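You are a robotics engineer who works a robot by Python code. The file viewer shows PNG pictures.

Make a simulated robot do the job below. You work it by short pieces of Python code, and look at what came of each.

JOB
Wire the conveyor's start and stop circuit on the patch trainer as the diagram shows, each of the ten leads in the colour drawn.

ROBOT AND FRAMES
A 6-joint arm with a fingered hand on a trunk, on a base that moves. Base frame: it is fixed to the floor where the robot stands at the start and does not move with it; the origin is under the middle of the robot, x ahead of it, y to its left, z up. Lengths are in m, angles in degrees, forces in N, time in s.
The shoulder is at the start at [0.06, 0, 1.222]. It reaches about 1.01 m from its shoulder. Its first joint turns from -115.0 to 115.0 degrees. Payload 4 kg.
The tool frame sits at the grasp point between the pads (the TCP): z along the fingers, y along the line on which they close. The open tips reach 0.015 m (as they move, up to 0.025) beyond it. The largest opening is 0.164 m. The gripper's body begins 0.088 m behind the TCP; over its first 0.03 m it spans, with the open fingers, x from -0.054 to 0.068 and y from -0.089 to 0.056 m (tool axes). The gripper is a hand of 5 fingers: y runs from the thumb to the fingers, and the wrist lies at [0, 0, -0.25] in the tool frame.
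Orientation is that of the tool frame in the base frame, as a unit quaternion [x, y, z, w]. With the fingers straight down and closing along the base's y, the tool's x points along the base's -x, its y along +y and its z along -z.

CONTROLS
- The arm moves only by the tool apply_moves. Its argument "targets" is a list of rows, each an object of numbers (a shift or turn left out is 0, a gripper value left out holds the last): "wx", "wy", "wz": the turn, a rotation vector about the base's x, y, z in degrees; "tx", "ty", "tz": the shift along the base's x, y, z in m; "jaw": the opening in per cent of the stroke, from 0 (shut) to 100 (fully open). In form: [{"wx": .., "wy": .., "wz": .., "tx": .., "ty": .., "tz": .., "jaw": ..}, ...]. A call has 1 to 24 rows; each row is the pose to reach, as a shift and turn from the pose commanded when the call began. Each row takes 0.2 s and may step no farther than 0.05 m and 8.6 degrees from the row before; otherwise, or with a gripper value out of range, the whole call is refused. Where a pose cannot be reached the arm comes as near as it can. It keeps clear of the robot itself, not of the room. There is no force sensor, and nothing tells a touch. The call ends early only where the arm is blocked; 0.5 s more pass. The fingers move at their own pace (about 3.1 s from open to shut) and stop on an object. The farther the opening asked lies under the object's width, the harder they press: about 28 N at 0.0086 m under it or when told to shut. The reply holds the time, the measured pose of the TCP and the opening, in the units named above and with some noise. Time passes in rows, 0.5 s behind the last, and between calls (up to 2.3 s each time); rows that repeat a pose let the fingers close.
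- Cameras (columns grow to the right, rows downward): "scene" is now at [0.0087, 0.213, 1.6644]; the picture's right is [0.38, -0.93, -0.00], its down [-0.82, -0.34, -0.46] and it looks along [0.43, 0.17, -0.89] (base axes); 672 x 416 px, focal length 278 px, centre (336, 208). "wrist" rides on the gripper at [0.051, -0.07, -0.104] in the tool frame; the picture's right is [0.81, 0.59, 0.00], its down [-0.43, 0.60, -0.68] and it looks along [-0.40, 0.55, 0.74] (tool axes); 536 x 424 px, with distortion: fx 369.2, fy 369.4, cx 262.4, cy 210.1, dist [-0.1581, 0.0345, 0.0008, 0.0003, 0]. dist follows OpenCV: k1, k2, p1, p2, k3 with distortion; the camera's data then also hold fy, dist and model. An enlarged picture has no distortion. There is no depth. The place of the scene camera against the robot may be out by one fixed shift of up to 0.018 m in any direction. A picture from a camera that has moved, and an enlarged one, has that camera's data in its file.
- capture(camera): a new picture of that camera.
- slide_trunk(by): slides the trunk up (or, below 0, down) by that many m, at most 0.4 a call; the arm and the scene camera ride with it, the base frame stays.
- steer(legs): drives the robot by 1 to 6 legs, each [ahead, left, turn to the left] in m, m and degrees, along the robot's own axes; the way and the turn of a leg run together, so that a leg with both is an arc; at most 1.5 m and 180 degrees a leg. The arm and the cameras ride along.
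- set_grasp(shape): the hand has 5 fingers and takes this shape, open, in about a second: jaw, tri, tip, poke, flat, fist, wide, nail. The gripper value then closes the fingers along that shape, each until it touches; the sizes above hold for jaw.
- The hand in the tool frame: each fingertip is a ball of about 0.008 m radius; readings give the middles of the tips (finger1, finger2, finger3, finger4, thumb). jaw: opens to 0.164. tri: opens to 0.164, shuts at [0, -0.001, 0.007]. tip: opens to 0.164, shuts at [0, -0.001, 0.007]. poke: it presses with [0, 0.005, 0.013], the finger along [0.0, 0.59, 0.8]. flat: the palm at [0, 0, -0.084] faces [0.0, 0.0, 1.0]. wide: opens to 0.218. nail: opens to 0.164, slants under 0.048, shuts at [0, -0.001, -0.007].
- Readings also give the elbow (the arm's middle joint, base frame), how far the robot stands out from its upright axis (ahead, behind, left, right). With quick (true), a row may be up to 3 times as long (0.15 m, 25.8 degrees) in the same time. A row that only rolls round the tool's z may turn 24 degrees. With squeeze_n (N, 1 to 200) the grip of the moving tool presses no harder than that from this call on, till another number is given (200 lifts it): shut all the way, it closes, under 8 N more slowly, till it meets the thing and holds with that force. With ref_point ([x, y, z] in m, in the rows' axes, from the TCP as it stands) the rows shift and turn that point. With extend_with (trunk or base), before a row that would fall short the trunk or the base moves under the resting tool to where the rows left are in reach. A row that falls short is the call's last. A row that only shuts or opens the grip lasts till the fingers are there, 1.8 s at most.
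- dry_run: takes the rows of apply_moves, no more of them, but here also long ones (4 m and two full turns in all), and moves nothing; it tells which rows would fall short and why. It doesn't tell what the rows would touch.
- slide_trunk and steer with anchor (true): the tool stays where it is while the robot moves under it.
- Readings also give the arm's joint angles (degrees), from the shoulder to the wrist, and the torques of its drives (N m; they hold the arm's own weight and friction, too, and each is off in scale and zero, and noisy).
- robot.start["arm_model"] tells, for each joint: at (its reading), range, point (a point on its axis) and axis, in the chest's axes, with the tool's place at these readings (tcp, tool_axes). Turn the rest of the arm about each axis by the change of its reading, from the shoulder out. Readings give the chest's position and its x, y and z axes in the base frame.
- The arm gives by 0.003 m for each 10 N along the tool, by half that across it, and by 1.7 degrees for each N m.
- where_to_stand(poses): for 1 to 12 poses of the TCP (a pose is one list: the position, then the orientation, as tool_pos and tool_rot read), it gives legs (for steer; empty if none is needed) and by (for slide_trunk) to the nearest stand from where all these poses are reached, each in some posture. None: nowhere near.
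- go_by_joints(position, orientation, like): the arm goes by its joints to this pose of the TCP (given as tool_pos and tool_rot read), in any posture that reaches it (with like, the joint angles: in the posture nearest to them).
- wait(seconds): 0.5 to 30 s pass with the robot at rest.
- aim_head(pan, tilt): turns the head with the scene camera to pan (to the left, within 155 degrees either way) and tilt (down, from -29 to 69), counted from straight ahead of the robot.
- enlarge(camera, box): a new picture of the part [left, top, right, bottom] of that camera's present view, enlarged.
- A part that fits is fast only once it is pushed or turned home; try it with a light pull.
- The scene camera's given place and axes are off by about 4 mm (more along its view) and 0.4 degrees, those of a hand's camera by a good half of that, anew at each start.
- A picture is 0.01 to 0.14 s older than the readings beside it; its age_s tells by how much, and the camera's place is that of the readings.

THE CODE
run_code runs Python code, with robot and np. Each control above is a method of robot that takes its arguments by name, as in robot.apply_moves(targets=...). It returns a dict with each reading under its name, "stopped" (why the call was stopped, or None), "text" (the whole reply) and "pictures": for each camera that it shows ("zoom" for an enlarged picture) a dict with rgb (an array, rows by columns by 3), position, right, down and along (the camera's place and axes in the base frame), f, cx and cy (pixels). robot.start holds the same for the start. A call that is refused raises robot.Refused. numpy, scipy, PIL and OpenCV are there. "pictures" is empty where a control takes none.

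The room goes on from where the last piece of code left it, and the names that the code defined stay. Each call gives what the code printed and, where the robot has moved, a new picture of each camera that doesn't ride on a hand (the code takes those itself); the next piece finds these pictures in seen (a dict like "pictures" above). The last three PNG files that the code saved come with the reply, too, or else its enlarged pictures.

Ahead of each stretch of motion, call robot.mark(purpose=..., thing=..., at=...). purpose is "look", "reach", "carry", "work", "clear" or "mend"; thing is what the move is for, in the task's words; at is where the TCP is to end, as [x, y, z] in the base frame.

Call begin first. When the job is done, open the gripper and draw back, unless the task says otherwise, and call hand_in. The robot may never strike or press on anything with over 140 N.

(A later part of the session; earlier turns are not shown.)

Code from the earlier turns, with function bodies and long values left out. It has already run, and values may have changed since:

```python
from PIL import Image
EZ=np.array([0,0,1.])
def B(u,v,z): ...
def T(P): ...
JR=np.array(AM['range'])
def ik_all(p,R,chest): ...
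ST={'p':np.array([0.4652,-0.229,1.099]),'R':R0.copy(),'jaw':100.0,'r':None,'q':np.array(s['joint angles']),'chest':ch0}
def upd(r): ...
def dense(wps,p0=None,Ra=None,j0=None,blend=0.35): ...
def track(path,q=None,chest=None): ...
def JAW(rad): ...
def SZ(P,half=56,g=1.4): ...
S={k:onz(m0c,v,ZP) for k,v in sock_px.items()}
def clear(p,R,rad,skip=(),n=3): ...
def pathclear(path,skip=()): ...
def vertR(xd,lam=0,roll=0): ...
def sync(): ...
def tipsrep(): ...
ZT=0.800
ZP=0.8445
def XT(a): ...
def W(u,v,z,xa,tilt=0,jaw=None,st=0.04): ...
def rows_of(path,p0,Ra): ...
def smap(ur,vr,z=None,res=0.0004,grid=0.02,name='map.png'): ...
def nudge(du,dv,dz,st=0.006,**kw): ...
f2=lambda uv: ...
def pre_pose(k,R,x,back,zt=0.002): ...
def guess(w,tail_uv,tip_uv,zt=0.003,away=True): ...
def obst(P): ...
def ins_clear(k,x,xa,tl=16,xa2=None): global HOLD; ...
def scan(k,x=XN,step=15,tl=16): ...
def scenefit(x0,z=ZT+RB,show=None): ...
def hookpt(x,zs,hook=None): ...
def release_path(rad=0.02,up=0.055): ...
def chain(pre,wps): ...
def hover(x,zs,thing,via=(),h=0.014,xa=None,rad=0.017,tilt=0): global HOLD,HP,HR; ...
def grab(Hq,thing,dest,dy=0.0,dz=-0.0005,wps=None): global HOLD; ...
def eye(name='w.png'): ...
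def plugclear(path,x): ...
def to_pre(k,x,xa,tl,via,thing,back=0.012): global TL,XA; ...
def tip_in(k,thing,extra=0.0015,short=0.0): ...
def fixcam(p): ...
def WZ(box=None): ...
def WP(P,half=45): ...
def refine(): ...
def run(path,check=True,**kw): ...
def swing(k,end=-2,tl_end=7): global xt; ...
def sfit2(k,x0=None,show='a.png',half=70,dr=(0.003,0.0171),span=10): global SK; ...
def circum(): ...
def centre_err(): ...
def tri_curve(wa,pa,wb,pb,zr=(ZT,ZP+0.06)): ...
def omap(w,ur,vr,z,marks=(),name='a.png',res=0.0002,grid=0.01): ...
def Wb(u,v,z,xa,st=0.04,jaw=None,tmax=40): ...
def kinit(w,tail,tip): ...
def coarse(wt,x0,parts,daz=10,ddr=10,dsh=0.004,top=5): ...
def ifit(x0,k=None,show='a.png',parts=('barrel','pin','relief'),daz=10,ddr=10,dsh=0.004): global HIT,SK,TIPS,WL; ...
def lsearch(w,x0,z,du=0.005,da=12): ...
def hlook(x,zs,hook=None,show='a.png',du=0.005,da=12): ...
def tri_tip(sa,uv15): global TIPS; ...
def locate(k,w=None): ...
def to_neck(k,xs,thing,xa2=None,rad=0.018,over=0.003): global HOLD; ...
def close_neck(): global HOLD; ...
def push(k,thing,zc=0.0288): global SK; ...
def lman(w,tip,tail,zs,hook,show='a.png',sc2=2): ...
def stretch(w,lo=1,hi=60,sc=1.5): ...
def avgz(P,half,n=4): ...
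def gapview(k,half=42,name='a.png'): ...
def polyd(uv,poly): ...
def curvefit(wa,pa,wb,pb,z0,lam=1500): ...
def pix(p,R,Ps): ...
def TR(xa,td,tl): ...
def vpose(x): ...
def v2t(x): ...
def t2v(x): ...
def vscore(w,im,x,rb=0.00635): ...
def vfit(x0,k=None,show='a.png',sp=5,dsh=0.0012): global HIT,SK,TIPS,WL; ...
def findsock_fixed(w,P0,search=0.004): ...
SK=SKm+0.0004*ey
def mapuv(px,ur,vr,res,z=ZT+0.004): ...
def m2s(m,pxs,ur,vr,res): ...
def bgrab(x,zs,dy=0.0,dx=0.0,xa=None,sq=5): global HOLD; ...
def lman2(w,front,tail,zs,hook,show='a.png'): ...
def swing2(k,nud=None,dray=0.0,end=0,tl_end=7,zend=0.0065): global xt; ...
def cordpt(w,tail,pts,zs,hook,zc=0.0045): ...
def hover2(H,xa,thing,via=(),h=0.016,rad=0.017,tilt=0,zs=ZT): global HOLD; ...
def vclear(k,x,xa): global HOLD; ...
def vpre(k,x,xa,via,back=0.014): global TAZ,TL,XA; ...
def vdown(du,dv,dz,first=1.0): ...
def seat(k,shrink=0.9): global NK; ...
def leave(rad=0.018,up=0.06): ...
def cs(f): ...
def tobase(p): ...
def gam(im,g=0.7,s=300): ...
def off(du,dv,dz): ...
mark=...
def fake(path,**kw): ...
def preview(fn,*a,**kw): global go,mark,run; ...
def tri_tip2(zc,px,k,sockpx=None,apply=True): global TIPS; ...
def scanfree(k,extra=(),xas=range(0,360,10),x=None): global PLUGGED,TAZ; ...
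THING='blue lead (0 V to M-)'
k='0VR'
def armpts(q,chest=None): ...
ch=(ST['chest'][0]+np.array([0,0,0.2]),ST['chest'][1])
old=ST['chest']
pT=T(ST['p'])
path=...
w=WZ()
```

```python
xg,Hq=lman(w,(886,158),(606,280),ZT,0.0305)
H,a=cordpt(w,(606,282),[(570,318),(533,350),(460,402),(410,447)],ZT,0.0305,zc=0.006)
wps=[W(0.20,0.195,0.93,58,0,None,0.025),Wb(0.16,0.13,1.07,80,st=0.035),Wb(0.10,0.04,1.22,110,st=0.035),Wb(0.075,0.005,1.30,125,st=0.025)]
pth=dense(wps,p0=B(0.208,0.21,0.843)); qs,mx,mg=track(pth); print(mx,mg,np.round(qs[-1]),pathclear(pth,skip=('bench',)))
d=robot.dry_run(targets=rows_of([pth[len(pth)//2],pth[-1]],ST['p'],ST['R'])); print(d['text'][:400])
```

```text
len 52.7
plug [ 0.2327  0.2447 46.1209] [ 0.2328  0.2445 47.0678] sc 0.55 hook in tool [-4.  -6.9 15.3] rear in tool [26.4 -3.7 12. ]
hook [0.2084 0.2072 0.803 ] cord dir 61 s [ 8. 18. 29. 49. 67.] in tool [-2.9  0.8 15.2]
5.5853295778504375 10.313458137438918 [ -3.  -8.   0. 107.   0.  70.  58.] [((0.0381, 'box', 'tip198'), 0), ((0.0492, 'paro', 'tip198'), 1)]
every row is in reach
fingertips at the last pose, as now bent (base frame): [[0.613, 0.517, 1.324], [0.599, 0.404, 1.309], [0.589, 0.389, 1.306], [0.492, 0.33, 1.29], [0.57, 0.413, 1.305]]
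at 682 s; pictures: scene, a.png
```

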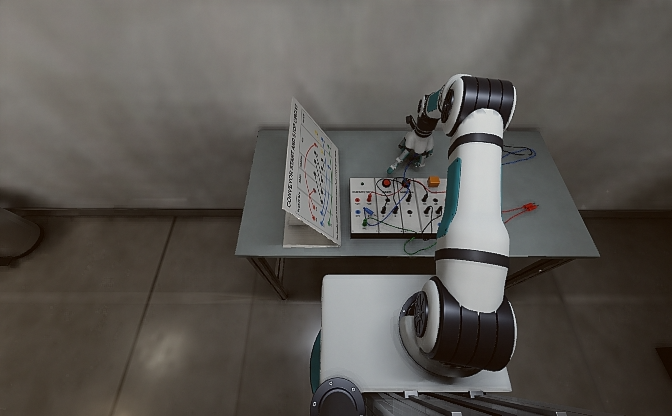

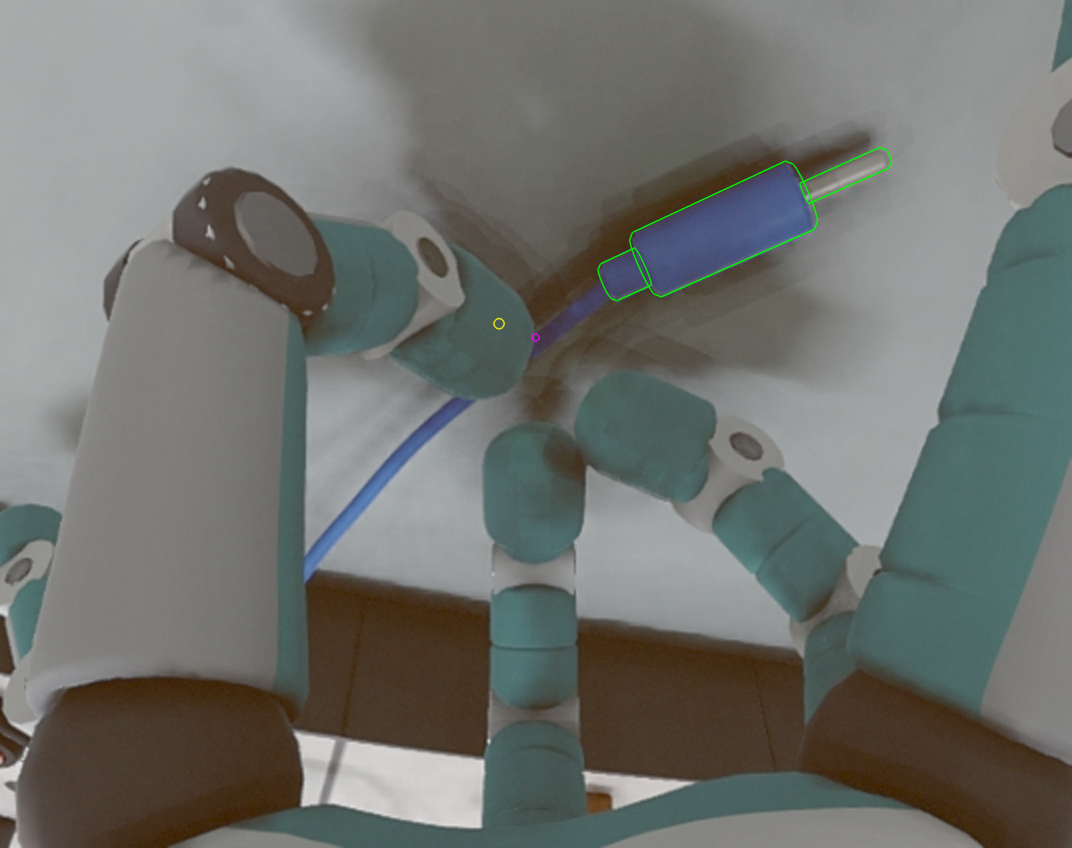

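```python
H=B(0.2075,0.208,ZT+0.003)
grab(H,THING,wps[-1][0],wps=wps)
w=eye()
zc=SZ(B(0.04,-0.04,0.88),half=45); Image.fromarray(gam(zc['rgb'])).save('b.png')
```

```text
t 684.0 err mm [ 1.2 -0.1  1.2] deg 0.35 w 0.0 q [ 10  68  68   0  44 117]
tips r [118.4   7.4   6.8 117.7  10. ] az [ -17.7   38.4  133.8 -162.1  -91.1] z [-10.6  -5.4  -3.6 -10.3  -4. ] tcp [0.2067 0.2085 0.8037] tq [-0.8, -36.98, -0.11, -8.2]
t 689.5 err mm [ 1.2 -0.9 -3.4] deg 0.18 w 0.0 q [ -3  -8 108   0  70  58]
at 692 s; pictures: scene, w.png, b.png
```

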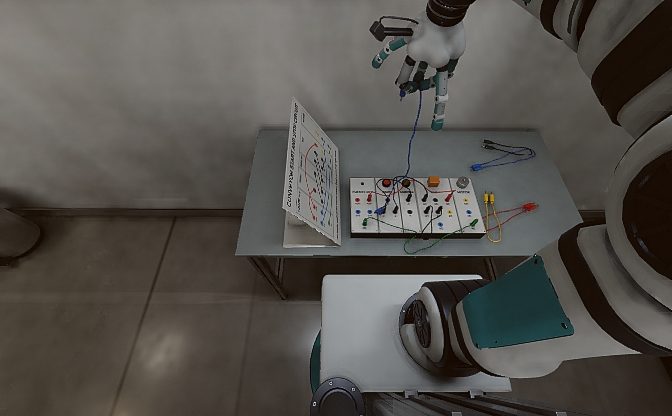

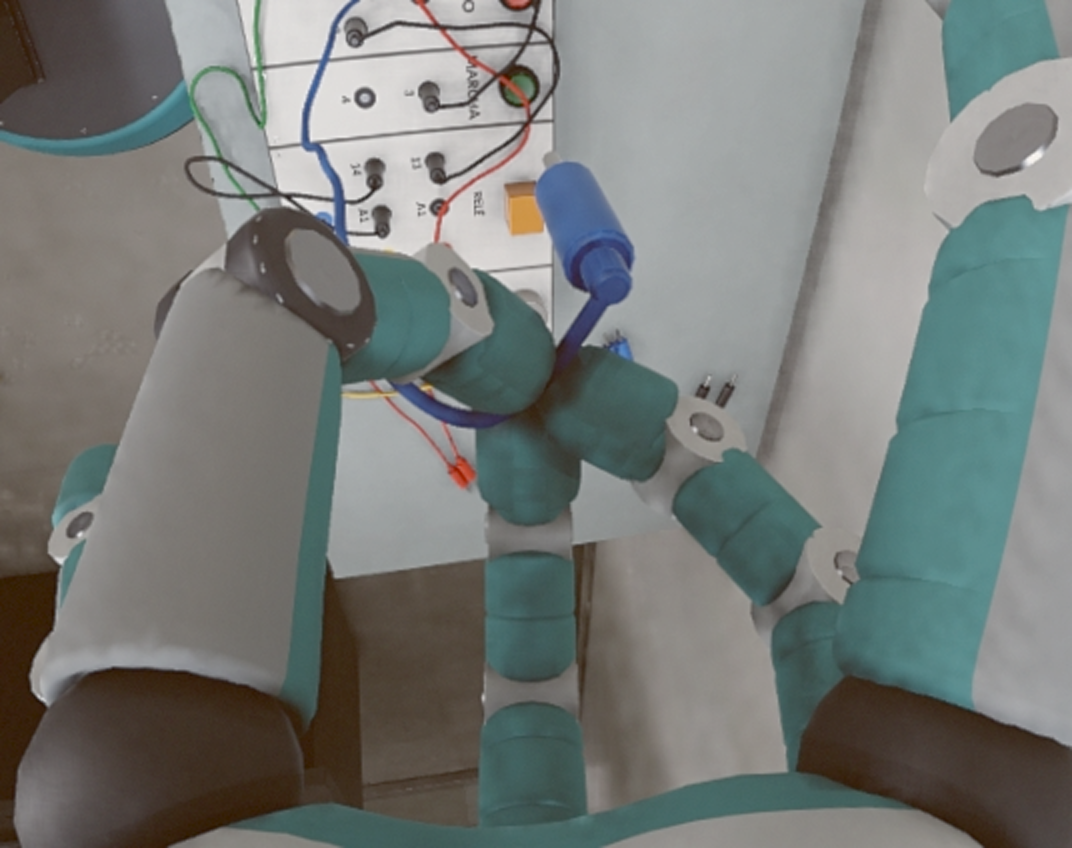

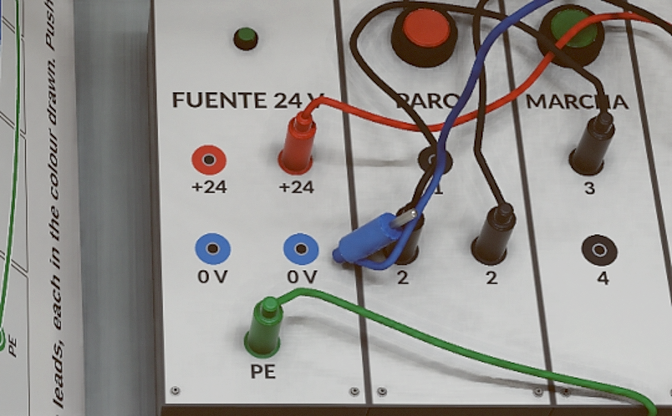

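```python
mark('mend',THING,B(0.28,0.26,1.38))
r=robot.slide_trunk(by=0.12); upd(r); sync()
zc=SZ(B(0.06,-0.02,0.91),half=45); Image.fromarray(gam(zc['rgb'])).save('b.png')
w=eye()
```

```text
at 696 s; pictures: scene, b.png, w.png
```

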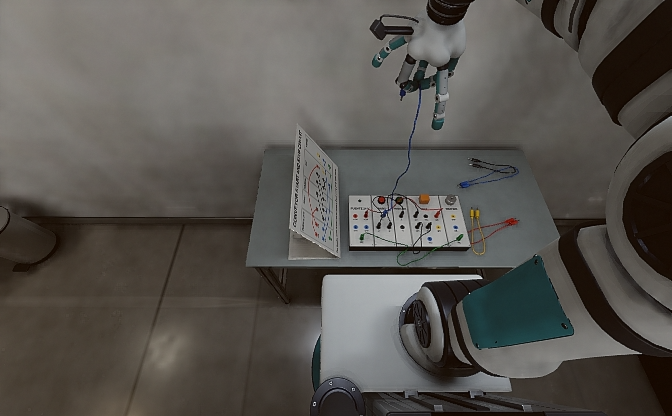

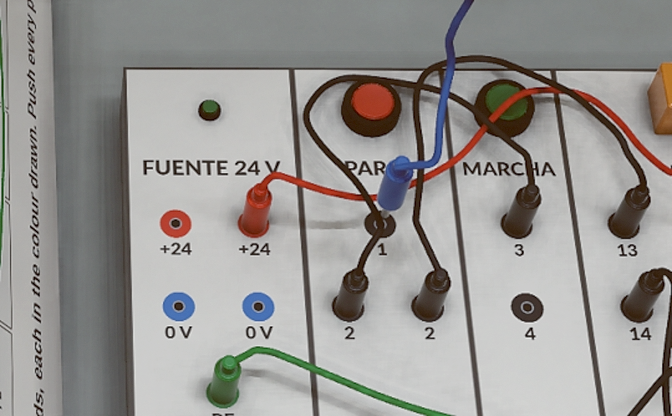

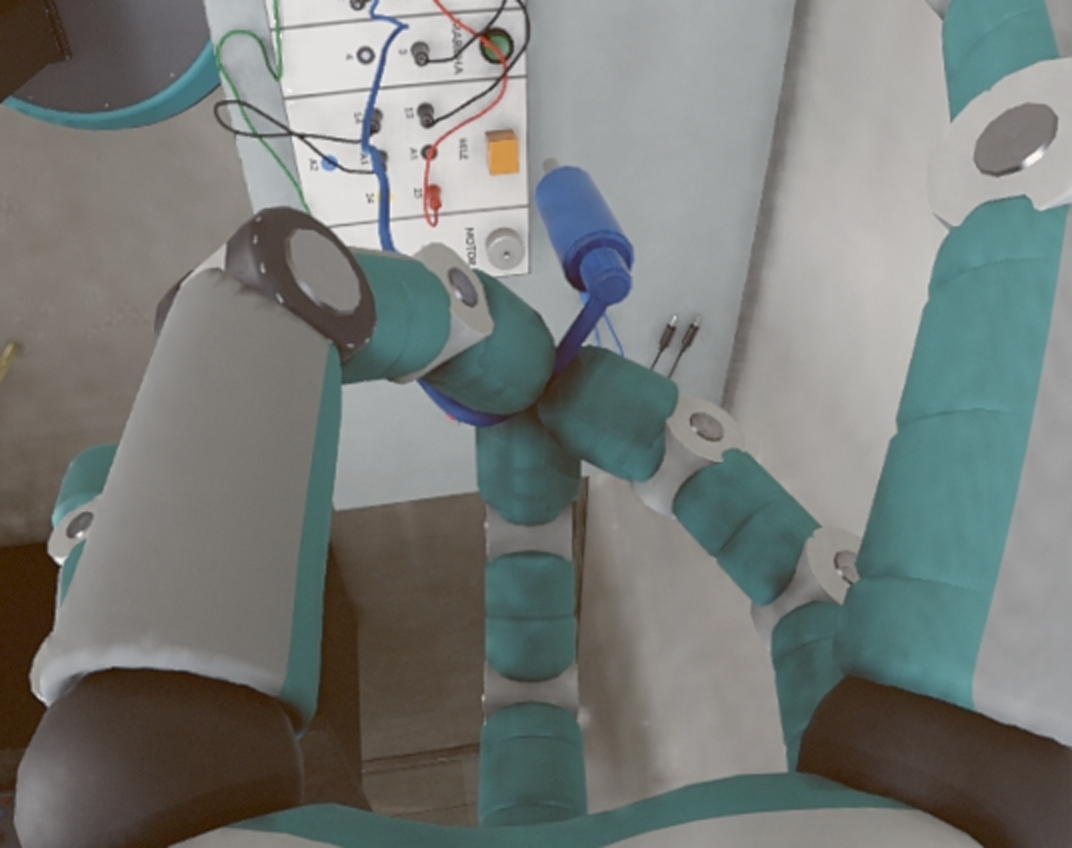

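```python
wps=[Wb(0.09,0.025,1.485,130,st=0.025),Wb(0.18,0.13,1.495,155,st=0.035),Wb(0.26,0.23,1.495,180,st=0.03),Wb(0.28,0.255,1.495,185,st=0.015)]
path=dense(wps); print(len(path),track(path)[1:],pathclear(path))
run(path)
r=robot.slide_trunk(by=-0.12); upd(r); sync()
print(T(ST['p']), ST['chest'][0], r['stopped'])
zc=SZ(B(0.30,0.25,0.87),half=40); Image.fromarray(gam(zc['rgb'])).save('b.png')
w=eye()
```

```text
14 (np.float64(8.170194177265955), np.float64(8.853272346686456)) [((0.0982, 'wall', 'f126'), 13), ((0.1095, 'wall', 'f126'), 12)]
t 702.0 err mm [ 1.   0.7 -2. ] deg 0.22 w 0.0 q [ 15  27  57   0  68 -20]
[0.2797 0.2543 1.3734] [0.13   0.1969 1.219 ] None
at 707 s; pictures: scene, b.png, w.png
```

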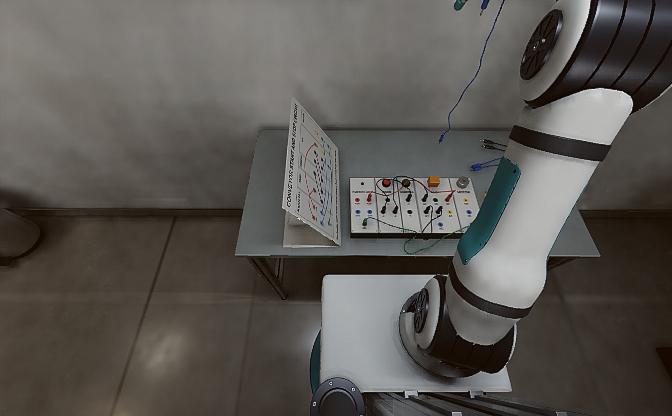

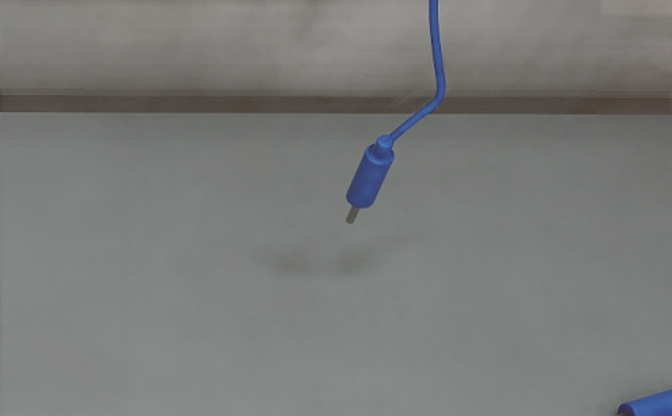

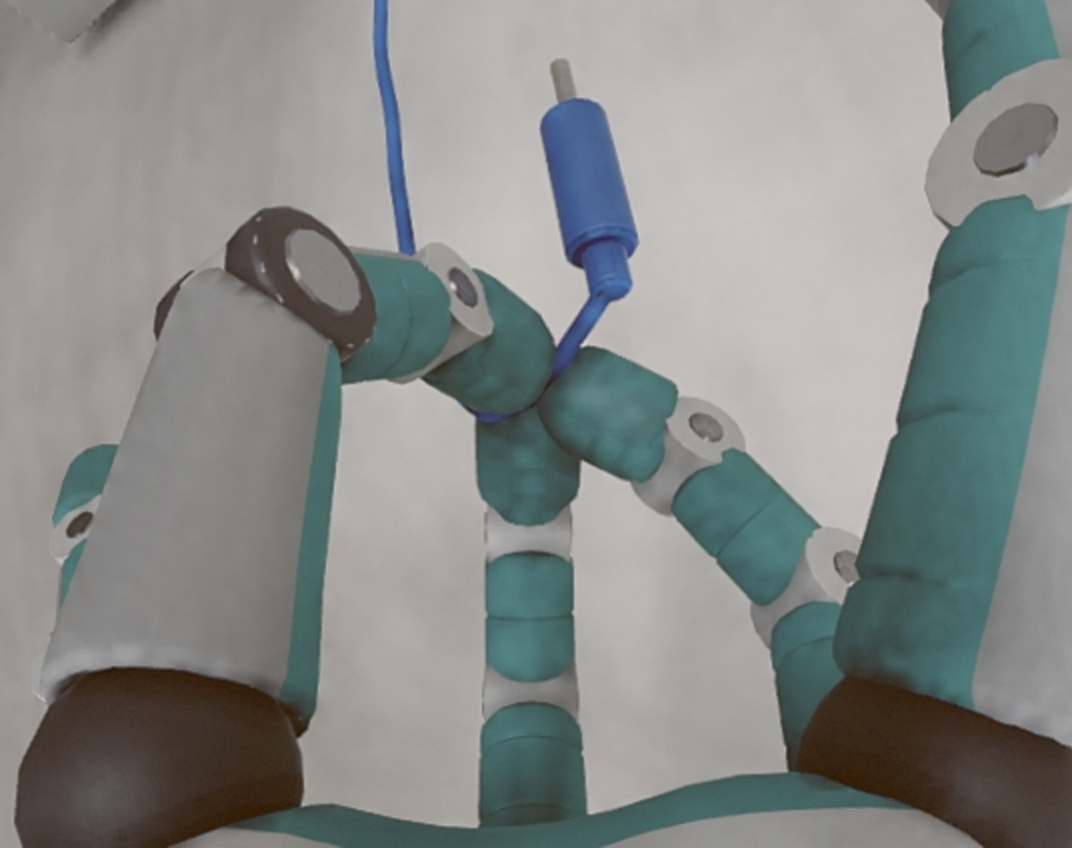

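```python
wps=[Wb(0.325,0.272,1.362,188,st=0.018),Wb(0.315,0.26,1.33,190,st=0.018),Wb(0.28,0.215,1.29,195,st=0.025),Wb(0.19,0.12,1.19,212,st=0.035),Wb(0.11,0.045,1.07,232,st=0.035),W(0.08,0.018,0.99,240,0,None,0.03)]
path=dense(wps); print(len(path),track(path)[1:],pathclear(path))
mark('carry',THING,wps[-1][0]); run(path)
w=eye()
m=smap((-0.06,0.48),(-0.2,0.36),z=0.81,res=0.0006)
```

```text
20 (np.float64(4.965631942312726), np.float64(12.800283605570272)) [((0.0834, 'wall', 'f126'), 2), ((0.0858, 'wall', 'f126'), 3)]
t 712.1 err mm [-0.8  2.4  1.1] deg 0.43 w 0.0 q [ -3  22 119   0  39 -57]
at 717 s; pictures: scene, w.png, map.png
```

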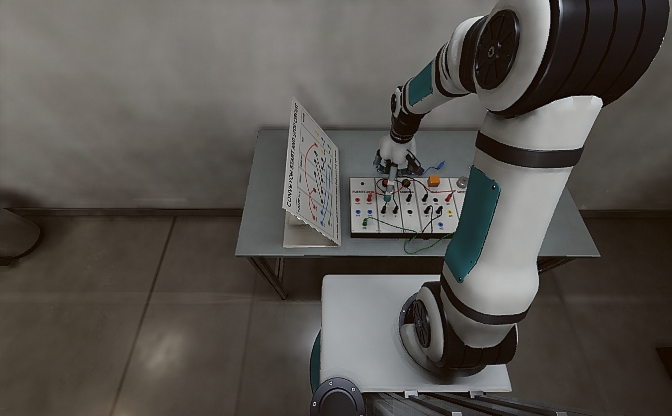

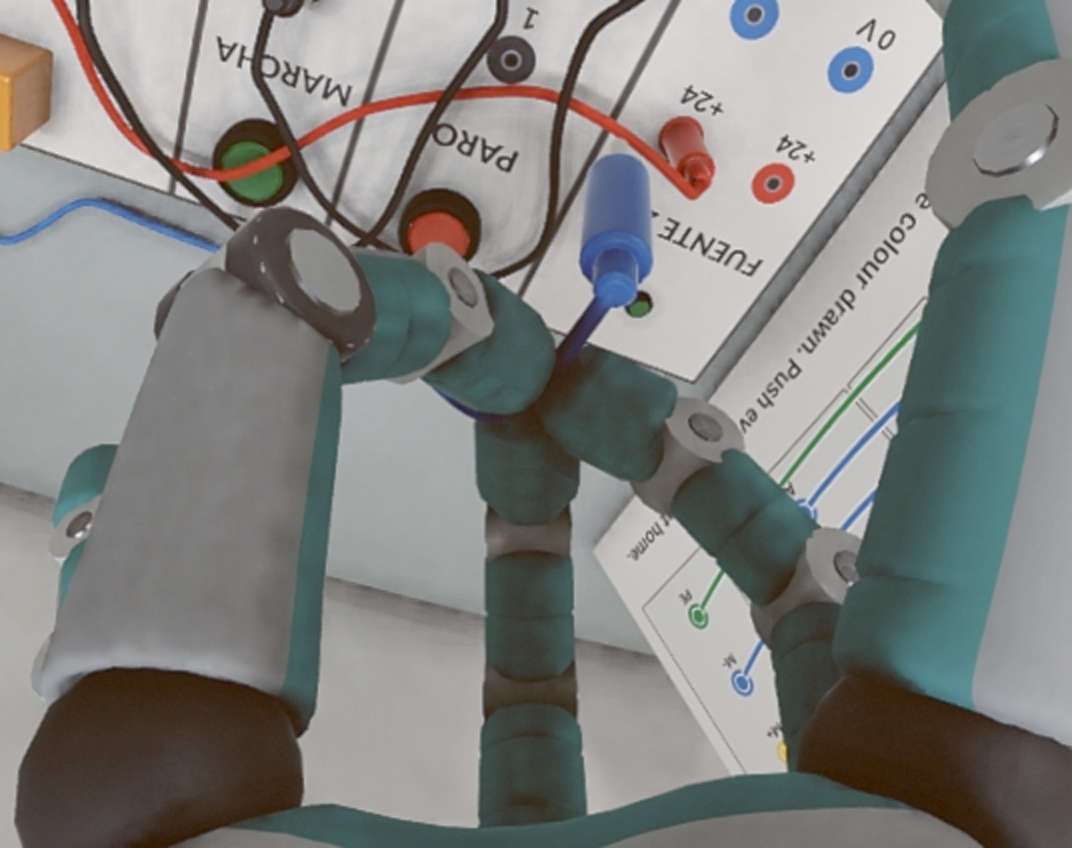

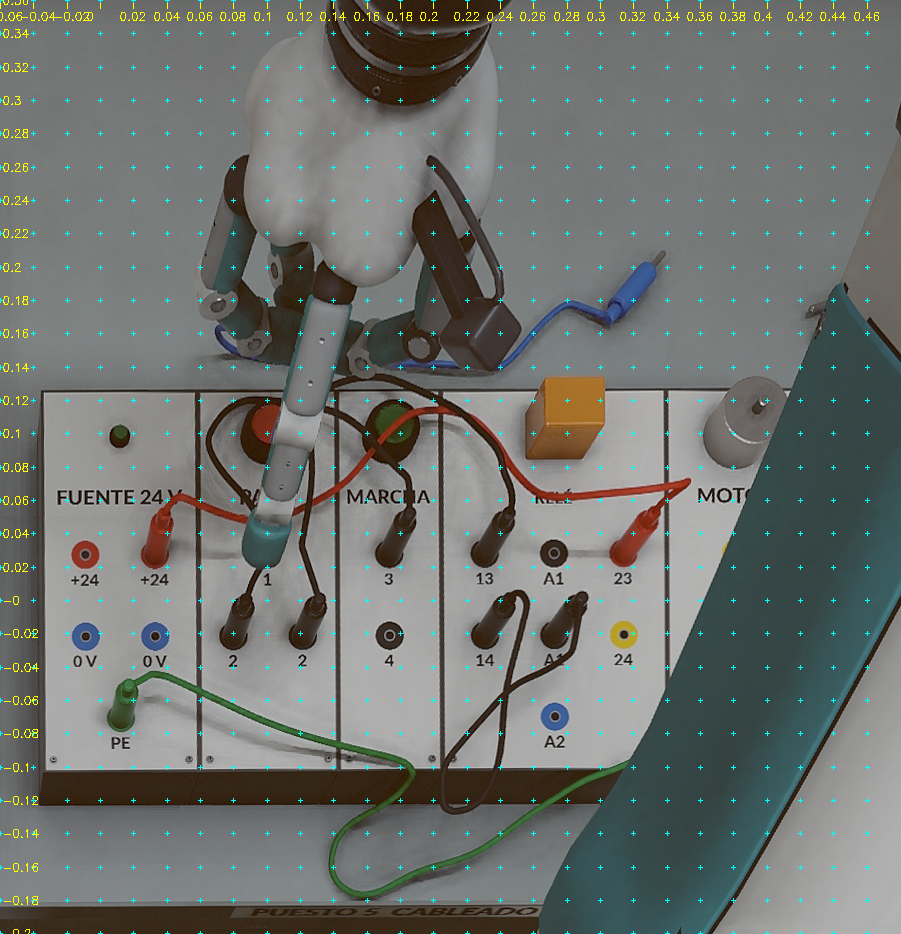

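```python
zc=SZ(B(0.12,0.09,0.9),half=45); Image.fromarray(gam(zc['rgb'])).save('b.png')
xt=vfit(guess(w,f2((616,289)),f2((621,150)),0.004,True),sp=8)
for xa in range(160,311,10): print(xa,vclear(k,xt,xa))
```

```text
tail [22.7 -9.5 -0.8] droop,az [ 88.3 -20. ] sc 1.35 lean 1.9 dir -88
160 ((-0.0009, 'plug 2L', 'tip126', 1), 20)
170 ((0.0042, 'plug 2L', 'tip126', 0), 20)
180 ((0.0052, 'plug +24R', 'f54', 1), 20)
190 ((-0.0014, 'plug 2R', 'f198', 3), 20)
200 ((-0.0083, 'plug 2R', 'f198', 3), 20)
210 ((0.0028, 'plug +24R', 'f126', 5), 20)
220 ((-0.0012, 'plug +24R', 'f126', 1), 20)
230 ((-0.0058, 'plug +24R', 'tip126', 1), 20)
240 ((-0.0058, 'plug +24R', 'tip126', 1), 20)
250 ((-0.0003, 'plug +24R', 'tip126', 1), 20)
260 ((0.0057, 'plug +24R', 'tip126', 0), 20)
270 ((0.0052, 'plug 2L', 'f270', 5), 20)
280 ((0.0061, 'plug 2L', 'f270', 5), 20)
290 ((0.0068, 'plug PEL', 'f54', 5), 20)
300 ((0.0052, 'plug PEL', 'f54', 5), 20)
310 ((0.0062, 'plug PEL', 'f54', 5), 20)
at 717 s; pictures: b.png, a.png
```

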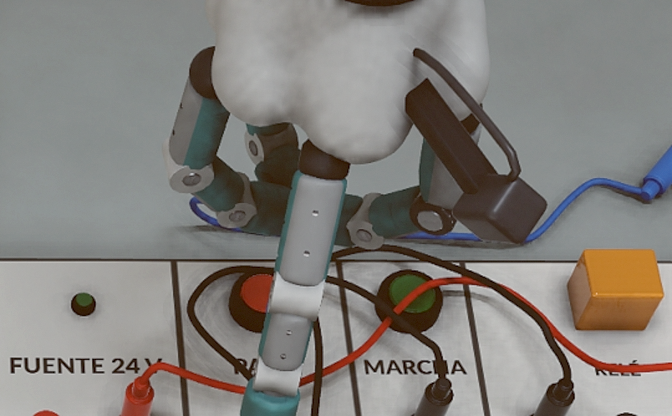

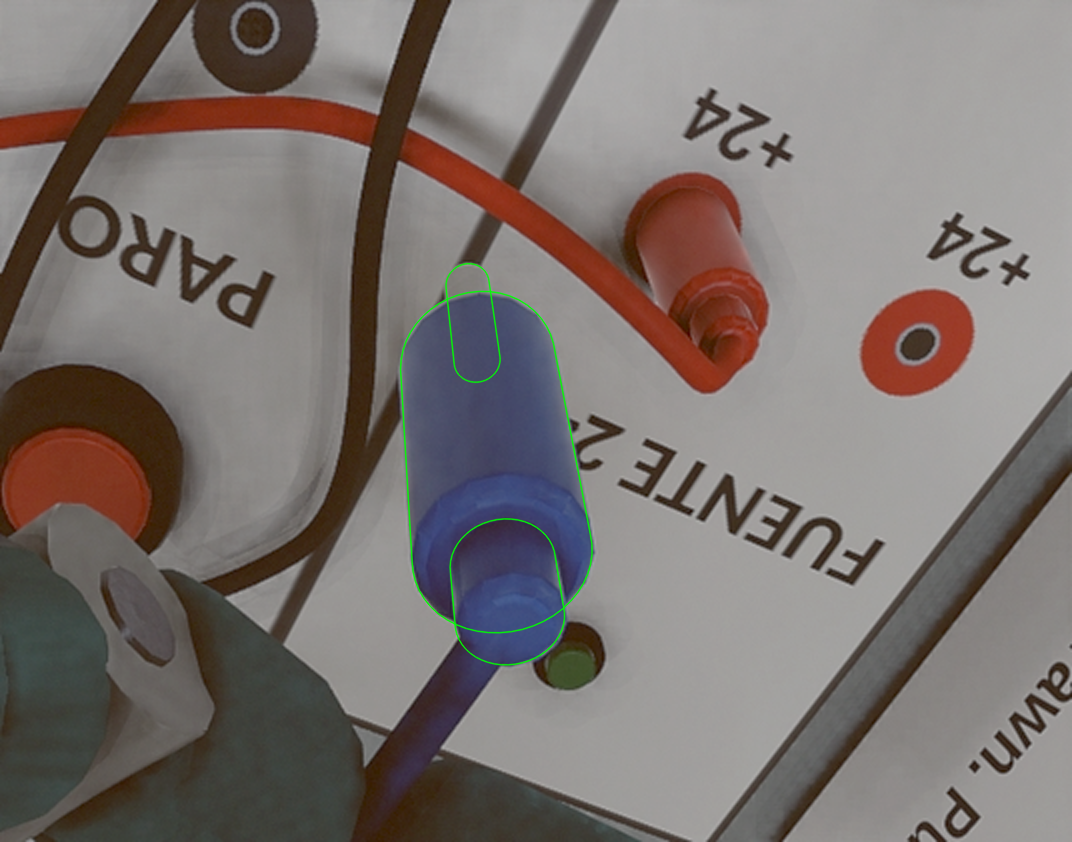

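```python
XA=278; TL=0; TAZ=float(np.degrees(np.arctan2(xt[1],xt[0]))); R1=vertR(XT(XA))
P1=pre_pose(k,R1,xt,0.011); print(np.round(T(P1),4))
pT=T(P1)
wps=[W(0.02,0.05,0.975,262,0,None,0.03),W(-0.008,0.05,0.935,275,0,None,0.02),W(-0.008,0.01,0.922,278,0,None,0.018),W(0.004,pT[1]+0.004,pT[2]+0.006,278,0,None,0.012),(P1,R1,None,0.007)]
path=dense(wps); print(len(path),track(path)[1:],pathclear(path),plugclear(path,xt))
```

```text
[ 0.0191 -0.0192  0.9078]
13 (np.float64(5.792163712819438), np.float64(23.47665483859798)) [((0.0194, 'plug +24R', 'tip270'), 11), ((0.0198, 'plug +24R', 'tip270'), 12)] [(0.0101, 'box', 12), (0.0125, 'box', 11)]
at 717 s; pictures: none, as the robot has not moved
```

```python
mark('carry',THING,P1); run(path)
w=eye()
zc=SZ(B(0.04,0.03,0.87),half=45); Image.fromarray(gam(zc['rgb'])).save('b.png')
```

```text
t 720.2 err mm [ 2.5 -2.  -1.6] deg 0.38 w 0.0 q [-11  30 124   0  26 -87]
at 723 s; pictures: scene, w.png, b.png
```

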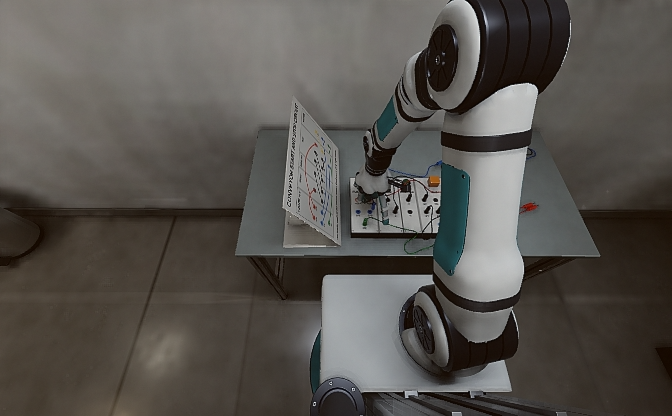

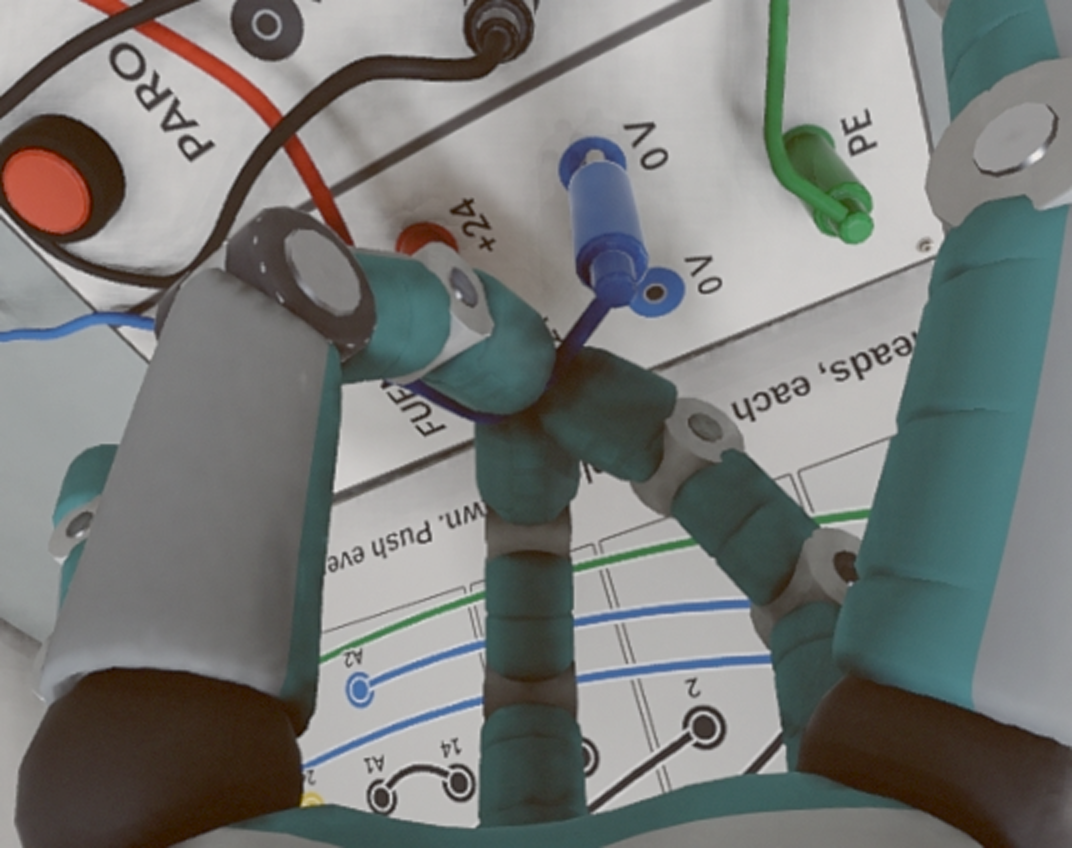

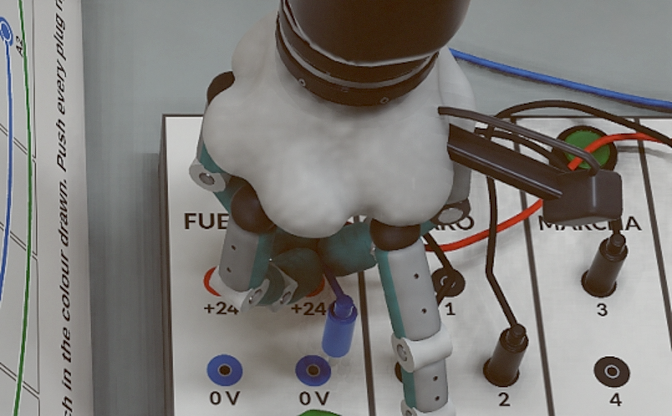

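```python
xt=vfit(xt,k,sp=5); xt=vfit(xt,k,sp=3)
zc=SZ(S[k]+np.array([0,0,0.022]),half=22); Image.fromarray(gam(zc['rgb'])).save('b.png')
```

```text
tail [23.1 -9.5 -1.5] droop,az [ 89.  -84.6] sc 1.32 lean 1.1 dir -15
 sock off [ 0.3 -0.4] r 8.09 ok 0.64 | tip-sock [ 6.8 -2.  11.3] ray hit-sock [ 2.7 -1. ] tcp-sock [-6.8 19.8 61.7]
tail [23.1 -9.8 -1.9] droop,az [ 89.2 -72.7] sc 1.33 lean 1.0 dir -27
 sock off [ 0.3 -0.4] r 8.08 ok 0.62 | tip-sock [ 6.8 -2.1 11.8] ray hit-sock [ 2.5 -1. ] tcp-sock [-6.8 19.8 61.7]
at 723 s; pictures: a.png, b.png
```

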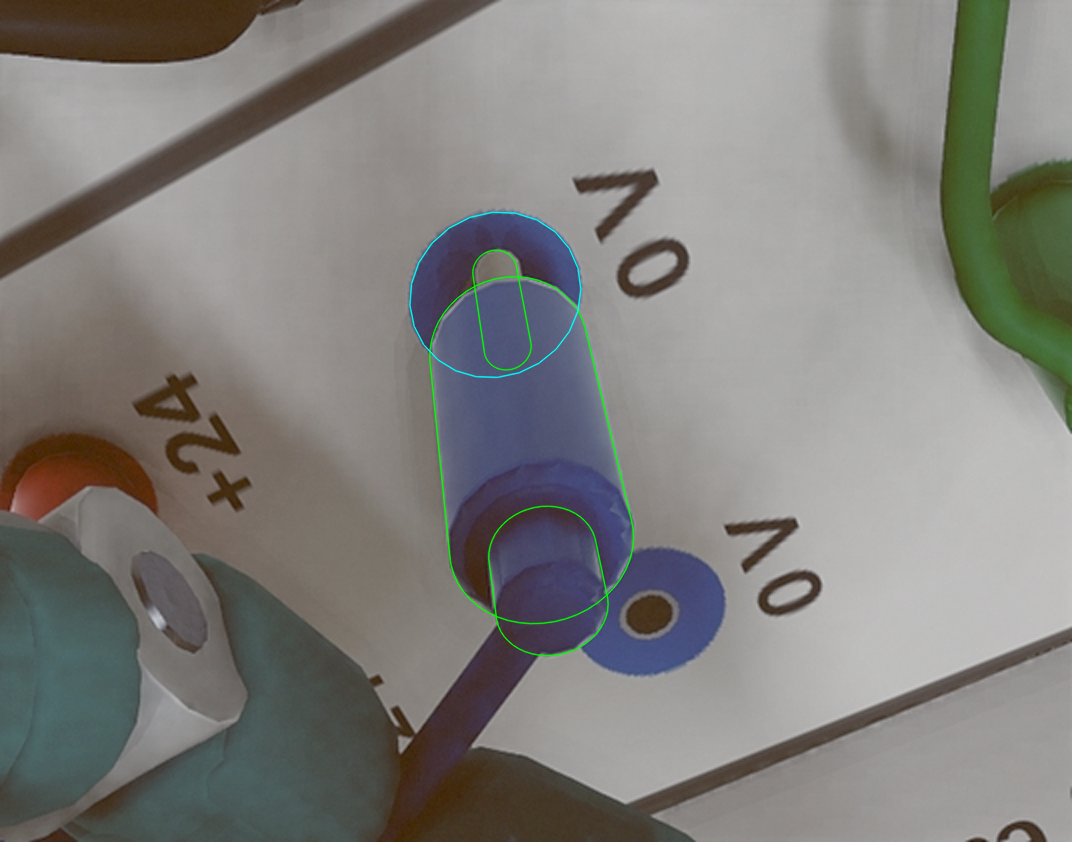

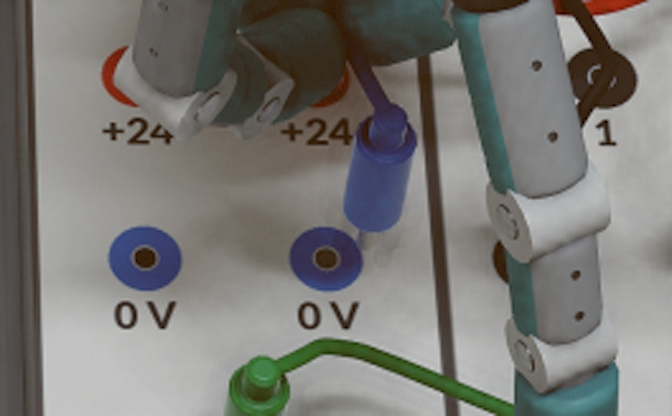

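```python
tri_tip2(zc,(364,246),k,(325,258))
d=(T(TIPS)-T(SK))*1000; print(d)
mark('work',THING,ST['p']); nudge(-d[0]+0.6,-d[1]-0.5,-(d[2]-4.0),st=0.005)
```

```text
scene [ 7.2 -2.9 10.8] wrist [ 6.6 -2.1 11.2] dray mm 0.6
[ 6.5627 -2.0836 11.1621]
t 723.6 err mm [ 0.3 -1.4 -0.7] deg 0.34 w 0.0 q [-12  31 123   0  26 -86]
at 724 s; pictures: scene
```

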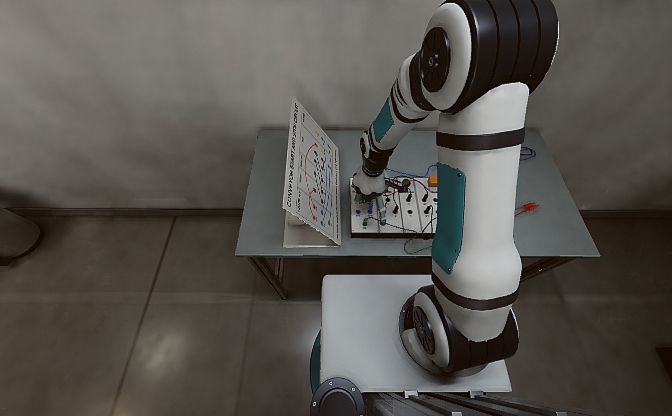

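```python
xt=vfit(xt,k,sp=4); xt=vfit(xt,k,sp=3)
zc=SZ(S[k]+np.array([0,0,0.012]),half=14); Image.fromarray(gam(zc['rgb'])).save('b.png')
```

```text
tail [23.2 -9.8 -1.9] droop,az [ 88.5 162.1] sc 1.33 lean 1.2 dir 117
 sock off [-1.1  0.1] r 8.08 ok 0.76 | tip-sock [-1.3  0.8  5.4] ray hit-sock [-3.   1.2] tcp-sock [-13.6  21.4  55.4]
tail [23.2 -9.8 -2. ] droop,az [ 88.6 160.9] sc 1.34 lean 1.1 dir 119
 sock off [-1.1  0.1] r 8.07 ok 0.76 | tip-sock [-1.3  0.7  5.5] ray hit-sock [-3.   1.2] tcp-sock [-13.6  21.4  55.4]
at 724 s; pictures: a.png, b.png
```

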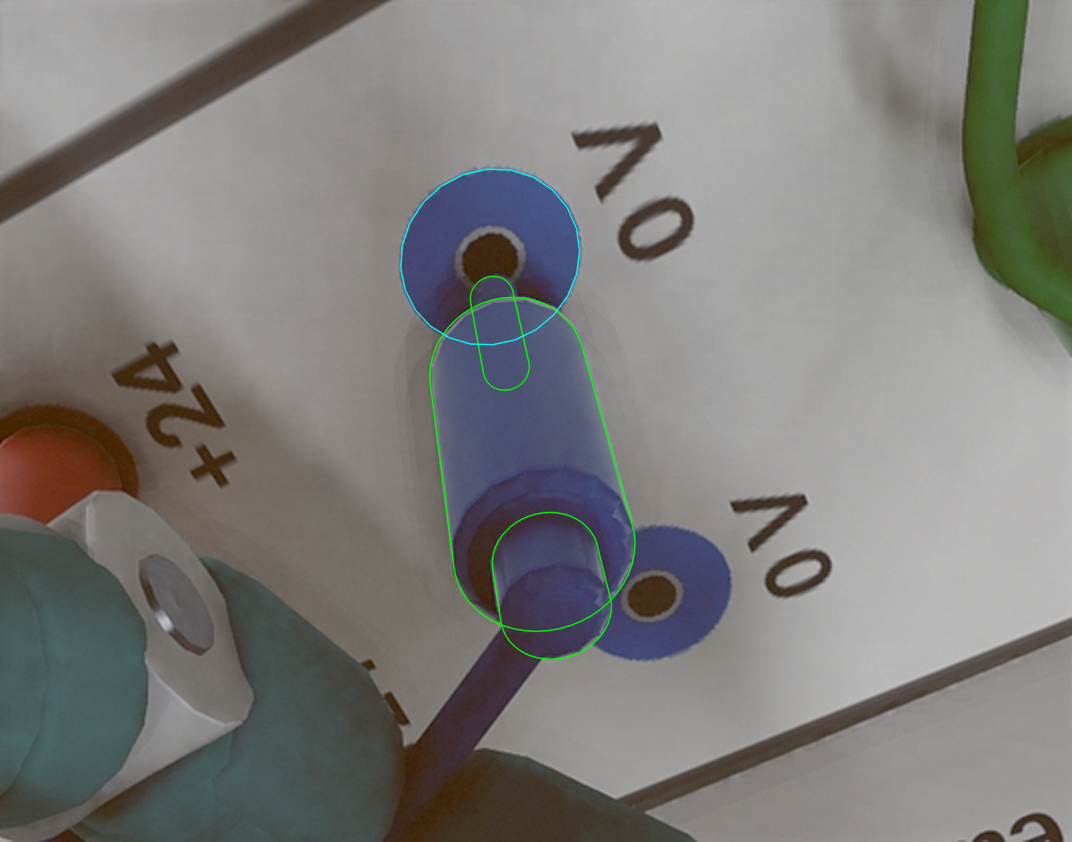

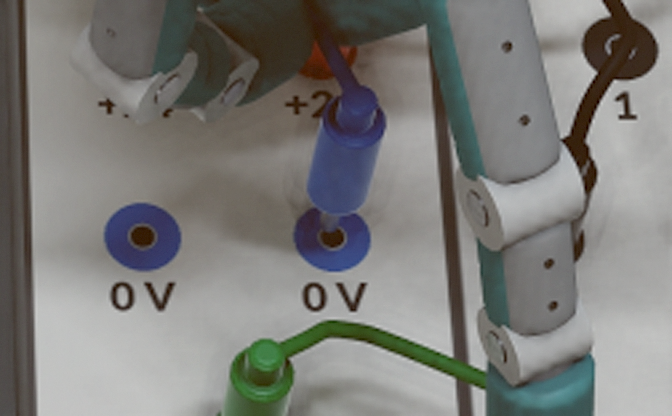

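```python
vdown(1.4,-0.7,9.0)
xs=sfit2(k,dr=(0.001,0.012))
zc=SZ(S[k]+np.array([0,0.02,0.03]),half=30); Image.fromarray(gam(zc['rgb'])).save('b.png')
w=eye()
```

```text
t 725.2 err mm [-0.7  0.9  0.5] deg 0.36 w 0.0 q [-12  33 123   0  25 -86]
depth 2.2 lean [ 0.1 -0.3] sc 1.30 r 8.11 ok 0.67 | rear-sock [-0.1  0.2 43.8] tcp-sock [-13.5  22.3  47.6] neck in tool [ 23.6 -10.3   0.3]
at 725 s; pictures: scene, a.png, b.png, w.png
```

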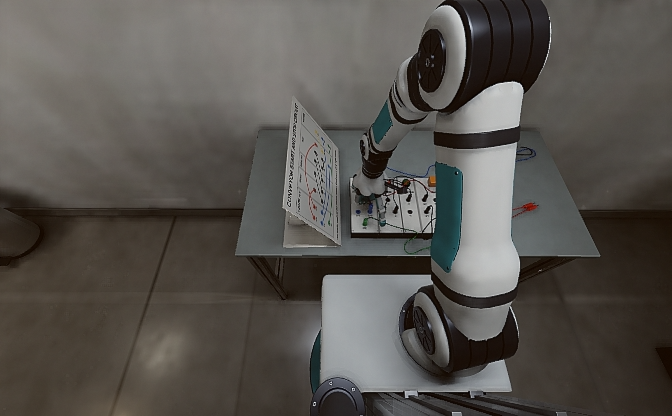

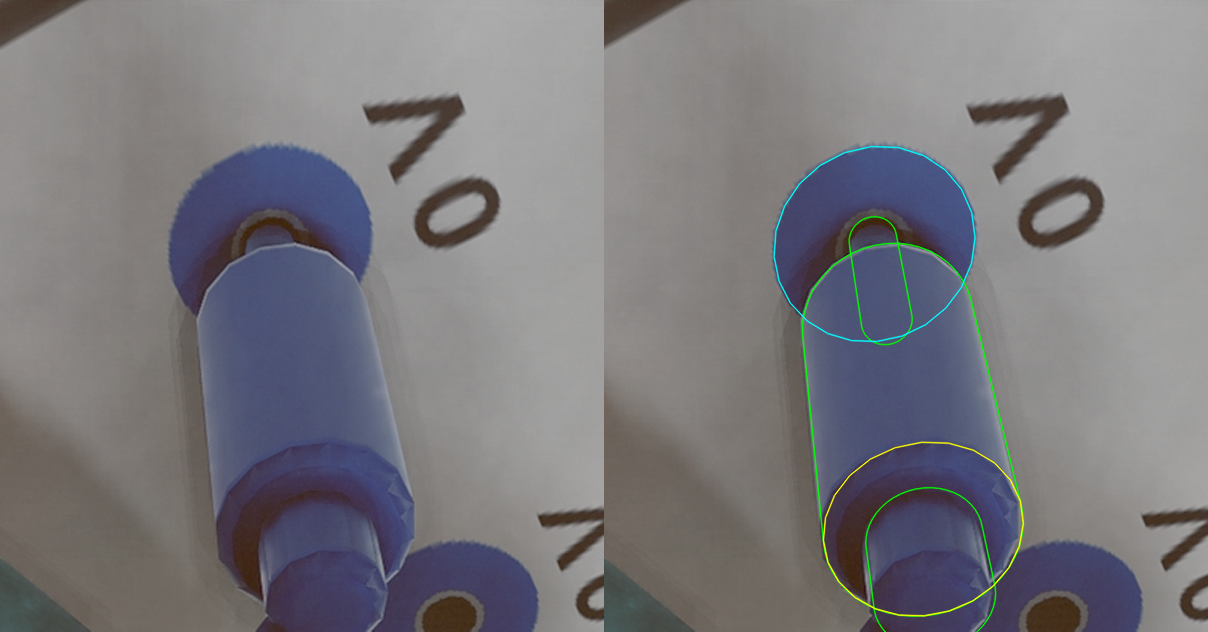

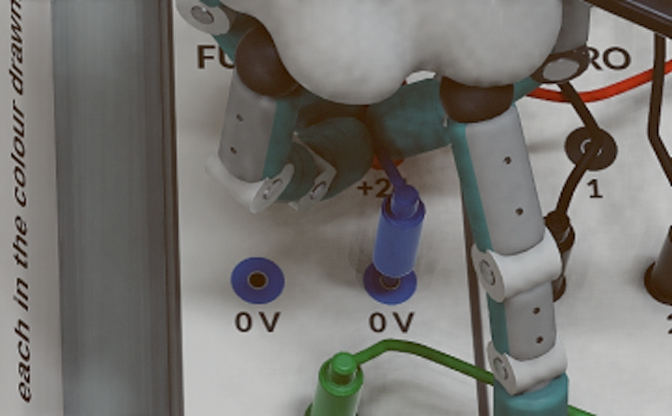

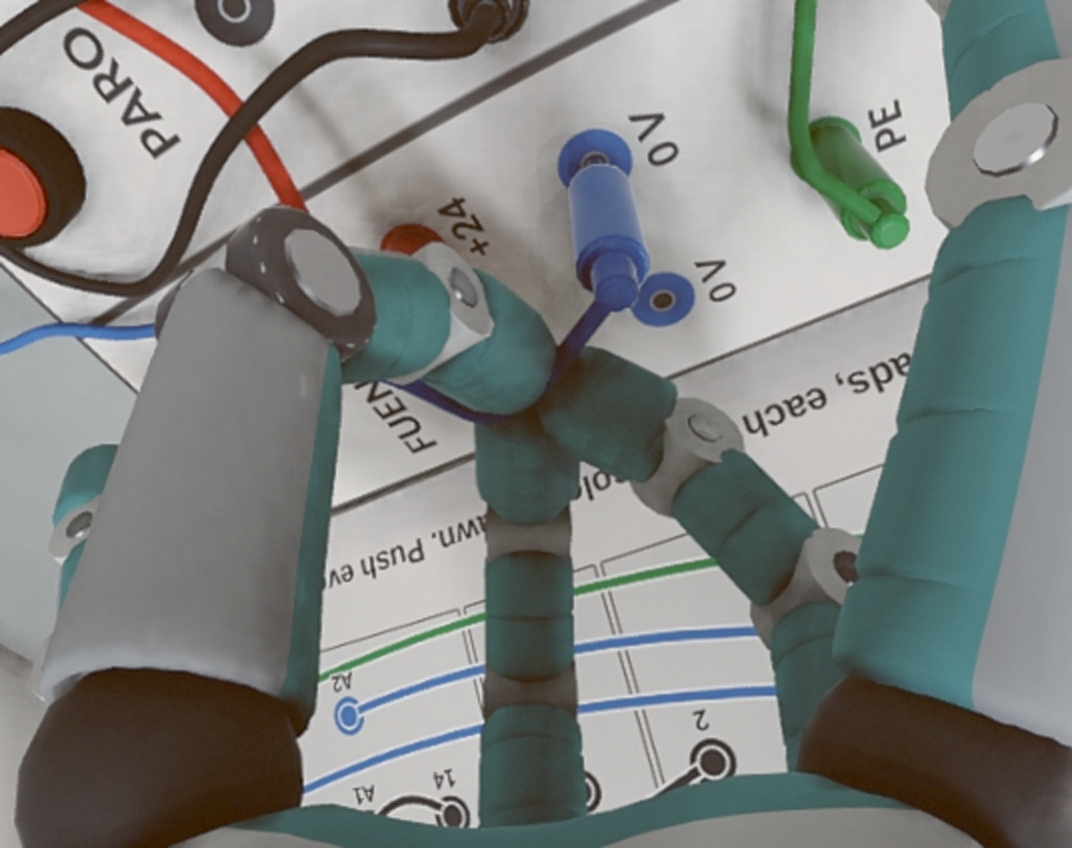

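```python
print(clear(ST['p']-EZ*0.007,ST['R'],0.008))
mark('work',THING,ST['p']-EZ*0.007)
nudge(0.3,-0.6,-7.0,st=0.002,squeeze_n=15)
xs=sfit2(k,dr=(0.001,0.012))
tipsrep()
zc=SZ(S[k]+np.array([0,0,0.02]),half=20); Image.fromarray(gam(zc['rgb'])).save('b.png')
w=eye()
```

```text
[(0.01, 'plug +24R', 'tip270'), (0.0251, 'box', 'tip54'), (0.0305, 'plug 2L', 'f270')]
t 726.4 err mm [-1.   0.7 -0.8] deg 0.32 w 0.0 q [-12  34 123   0  24 -86]
depth 2.2 lean [-1.2  0. ] sc 1.35 r 8.09 ok 0.67 | rear-sock [ 1.  -0.  43.7] tcp-sock [-13.4  21.2  39.3] neck in tool [ 23.  -11.5  -8. ]
tips r [93.9  7.4  6.7 94.5  8.7] az [ -18.2   49.4  144.7 -162.   -93.9] z [ 4.7 -4.8 -4.6  4.8 -5.2] tcp [ 0.0138 -0.0182  0.8838] tq [-0.74, -26.61, -0.31, -4.74]
at 726 s; pictures: scene, a.png, b.png, w.png
```

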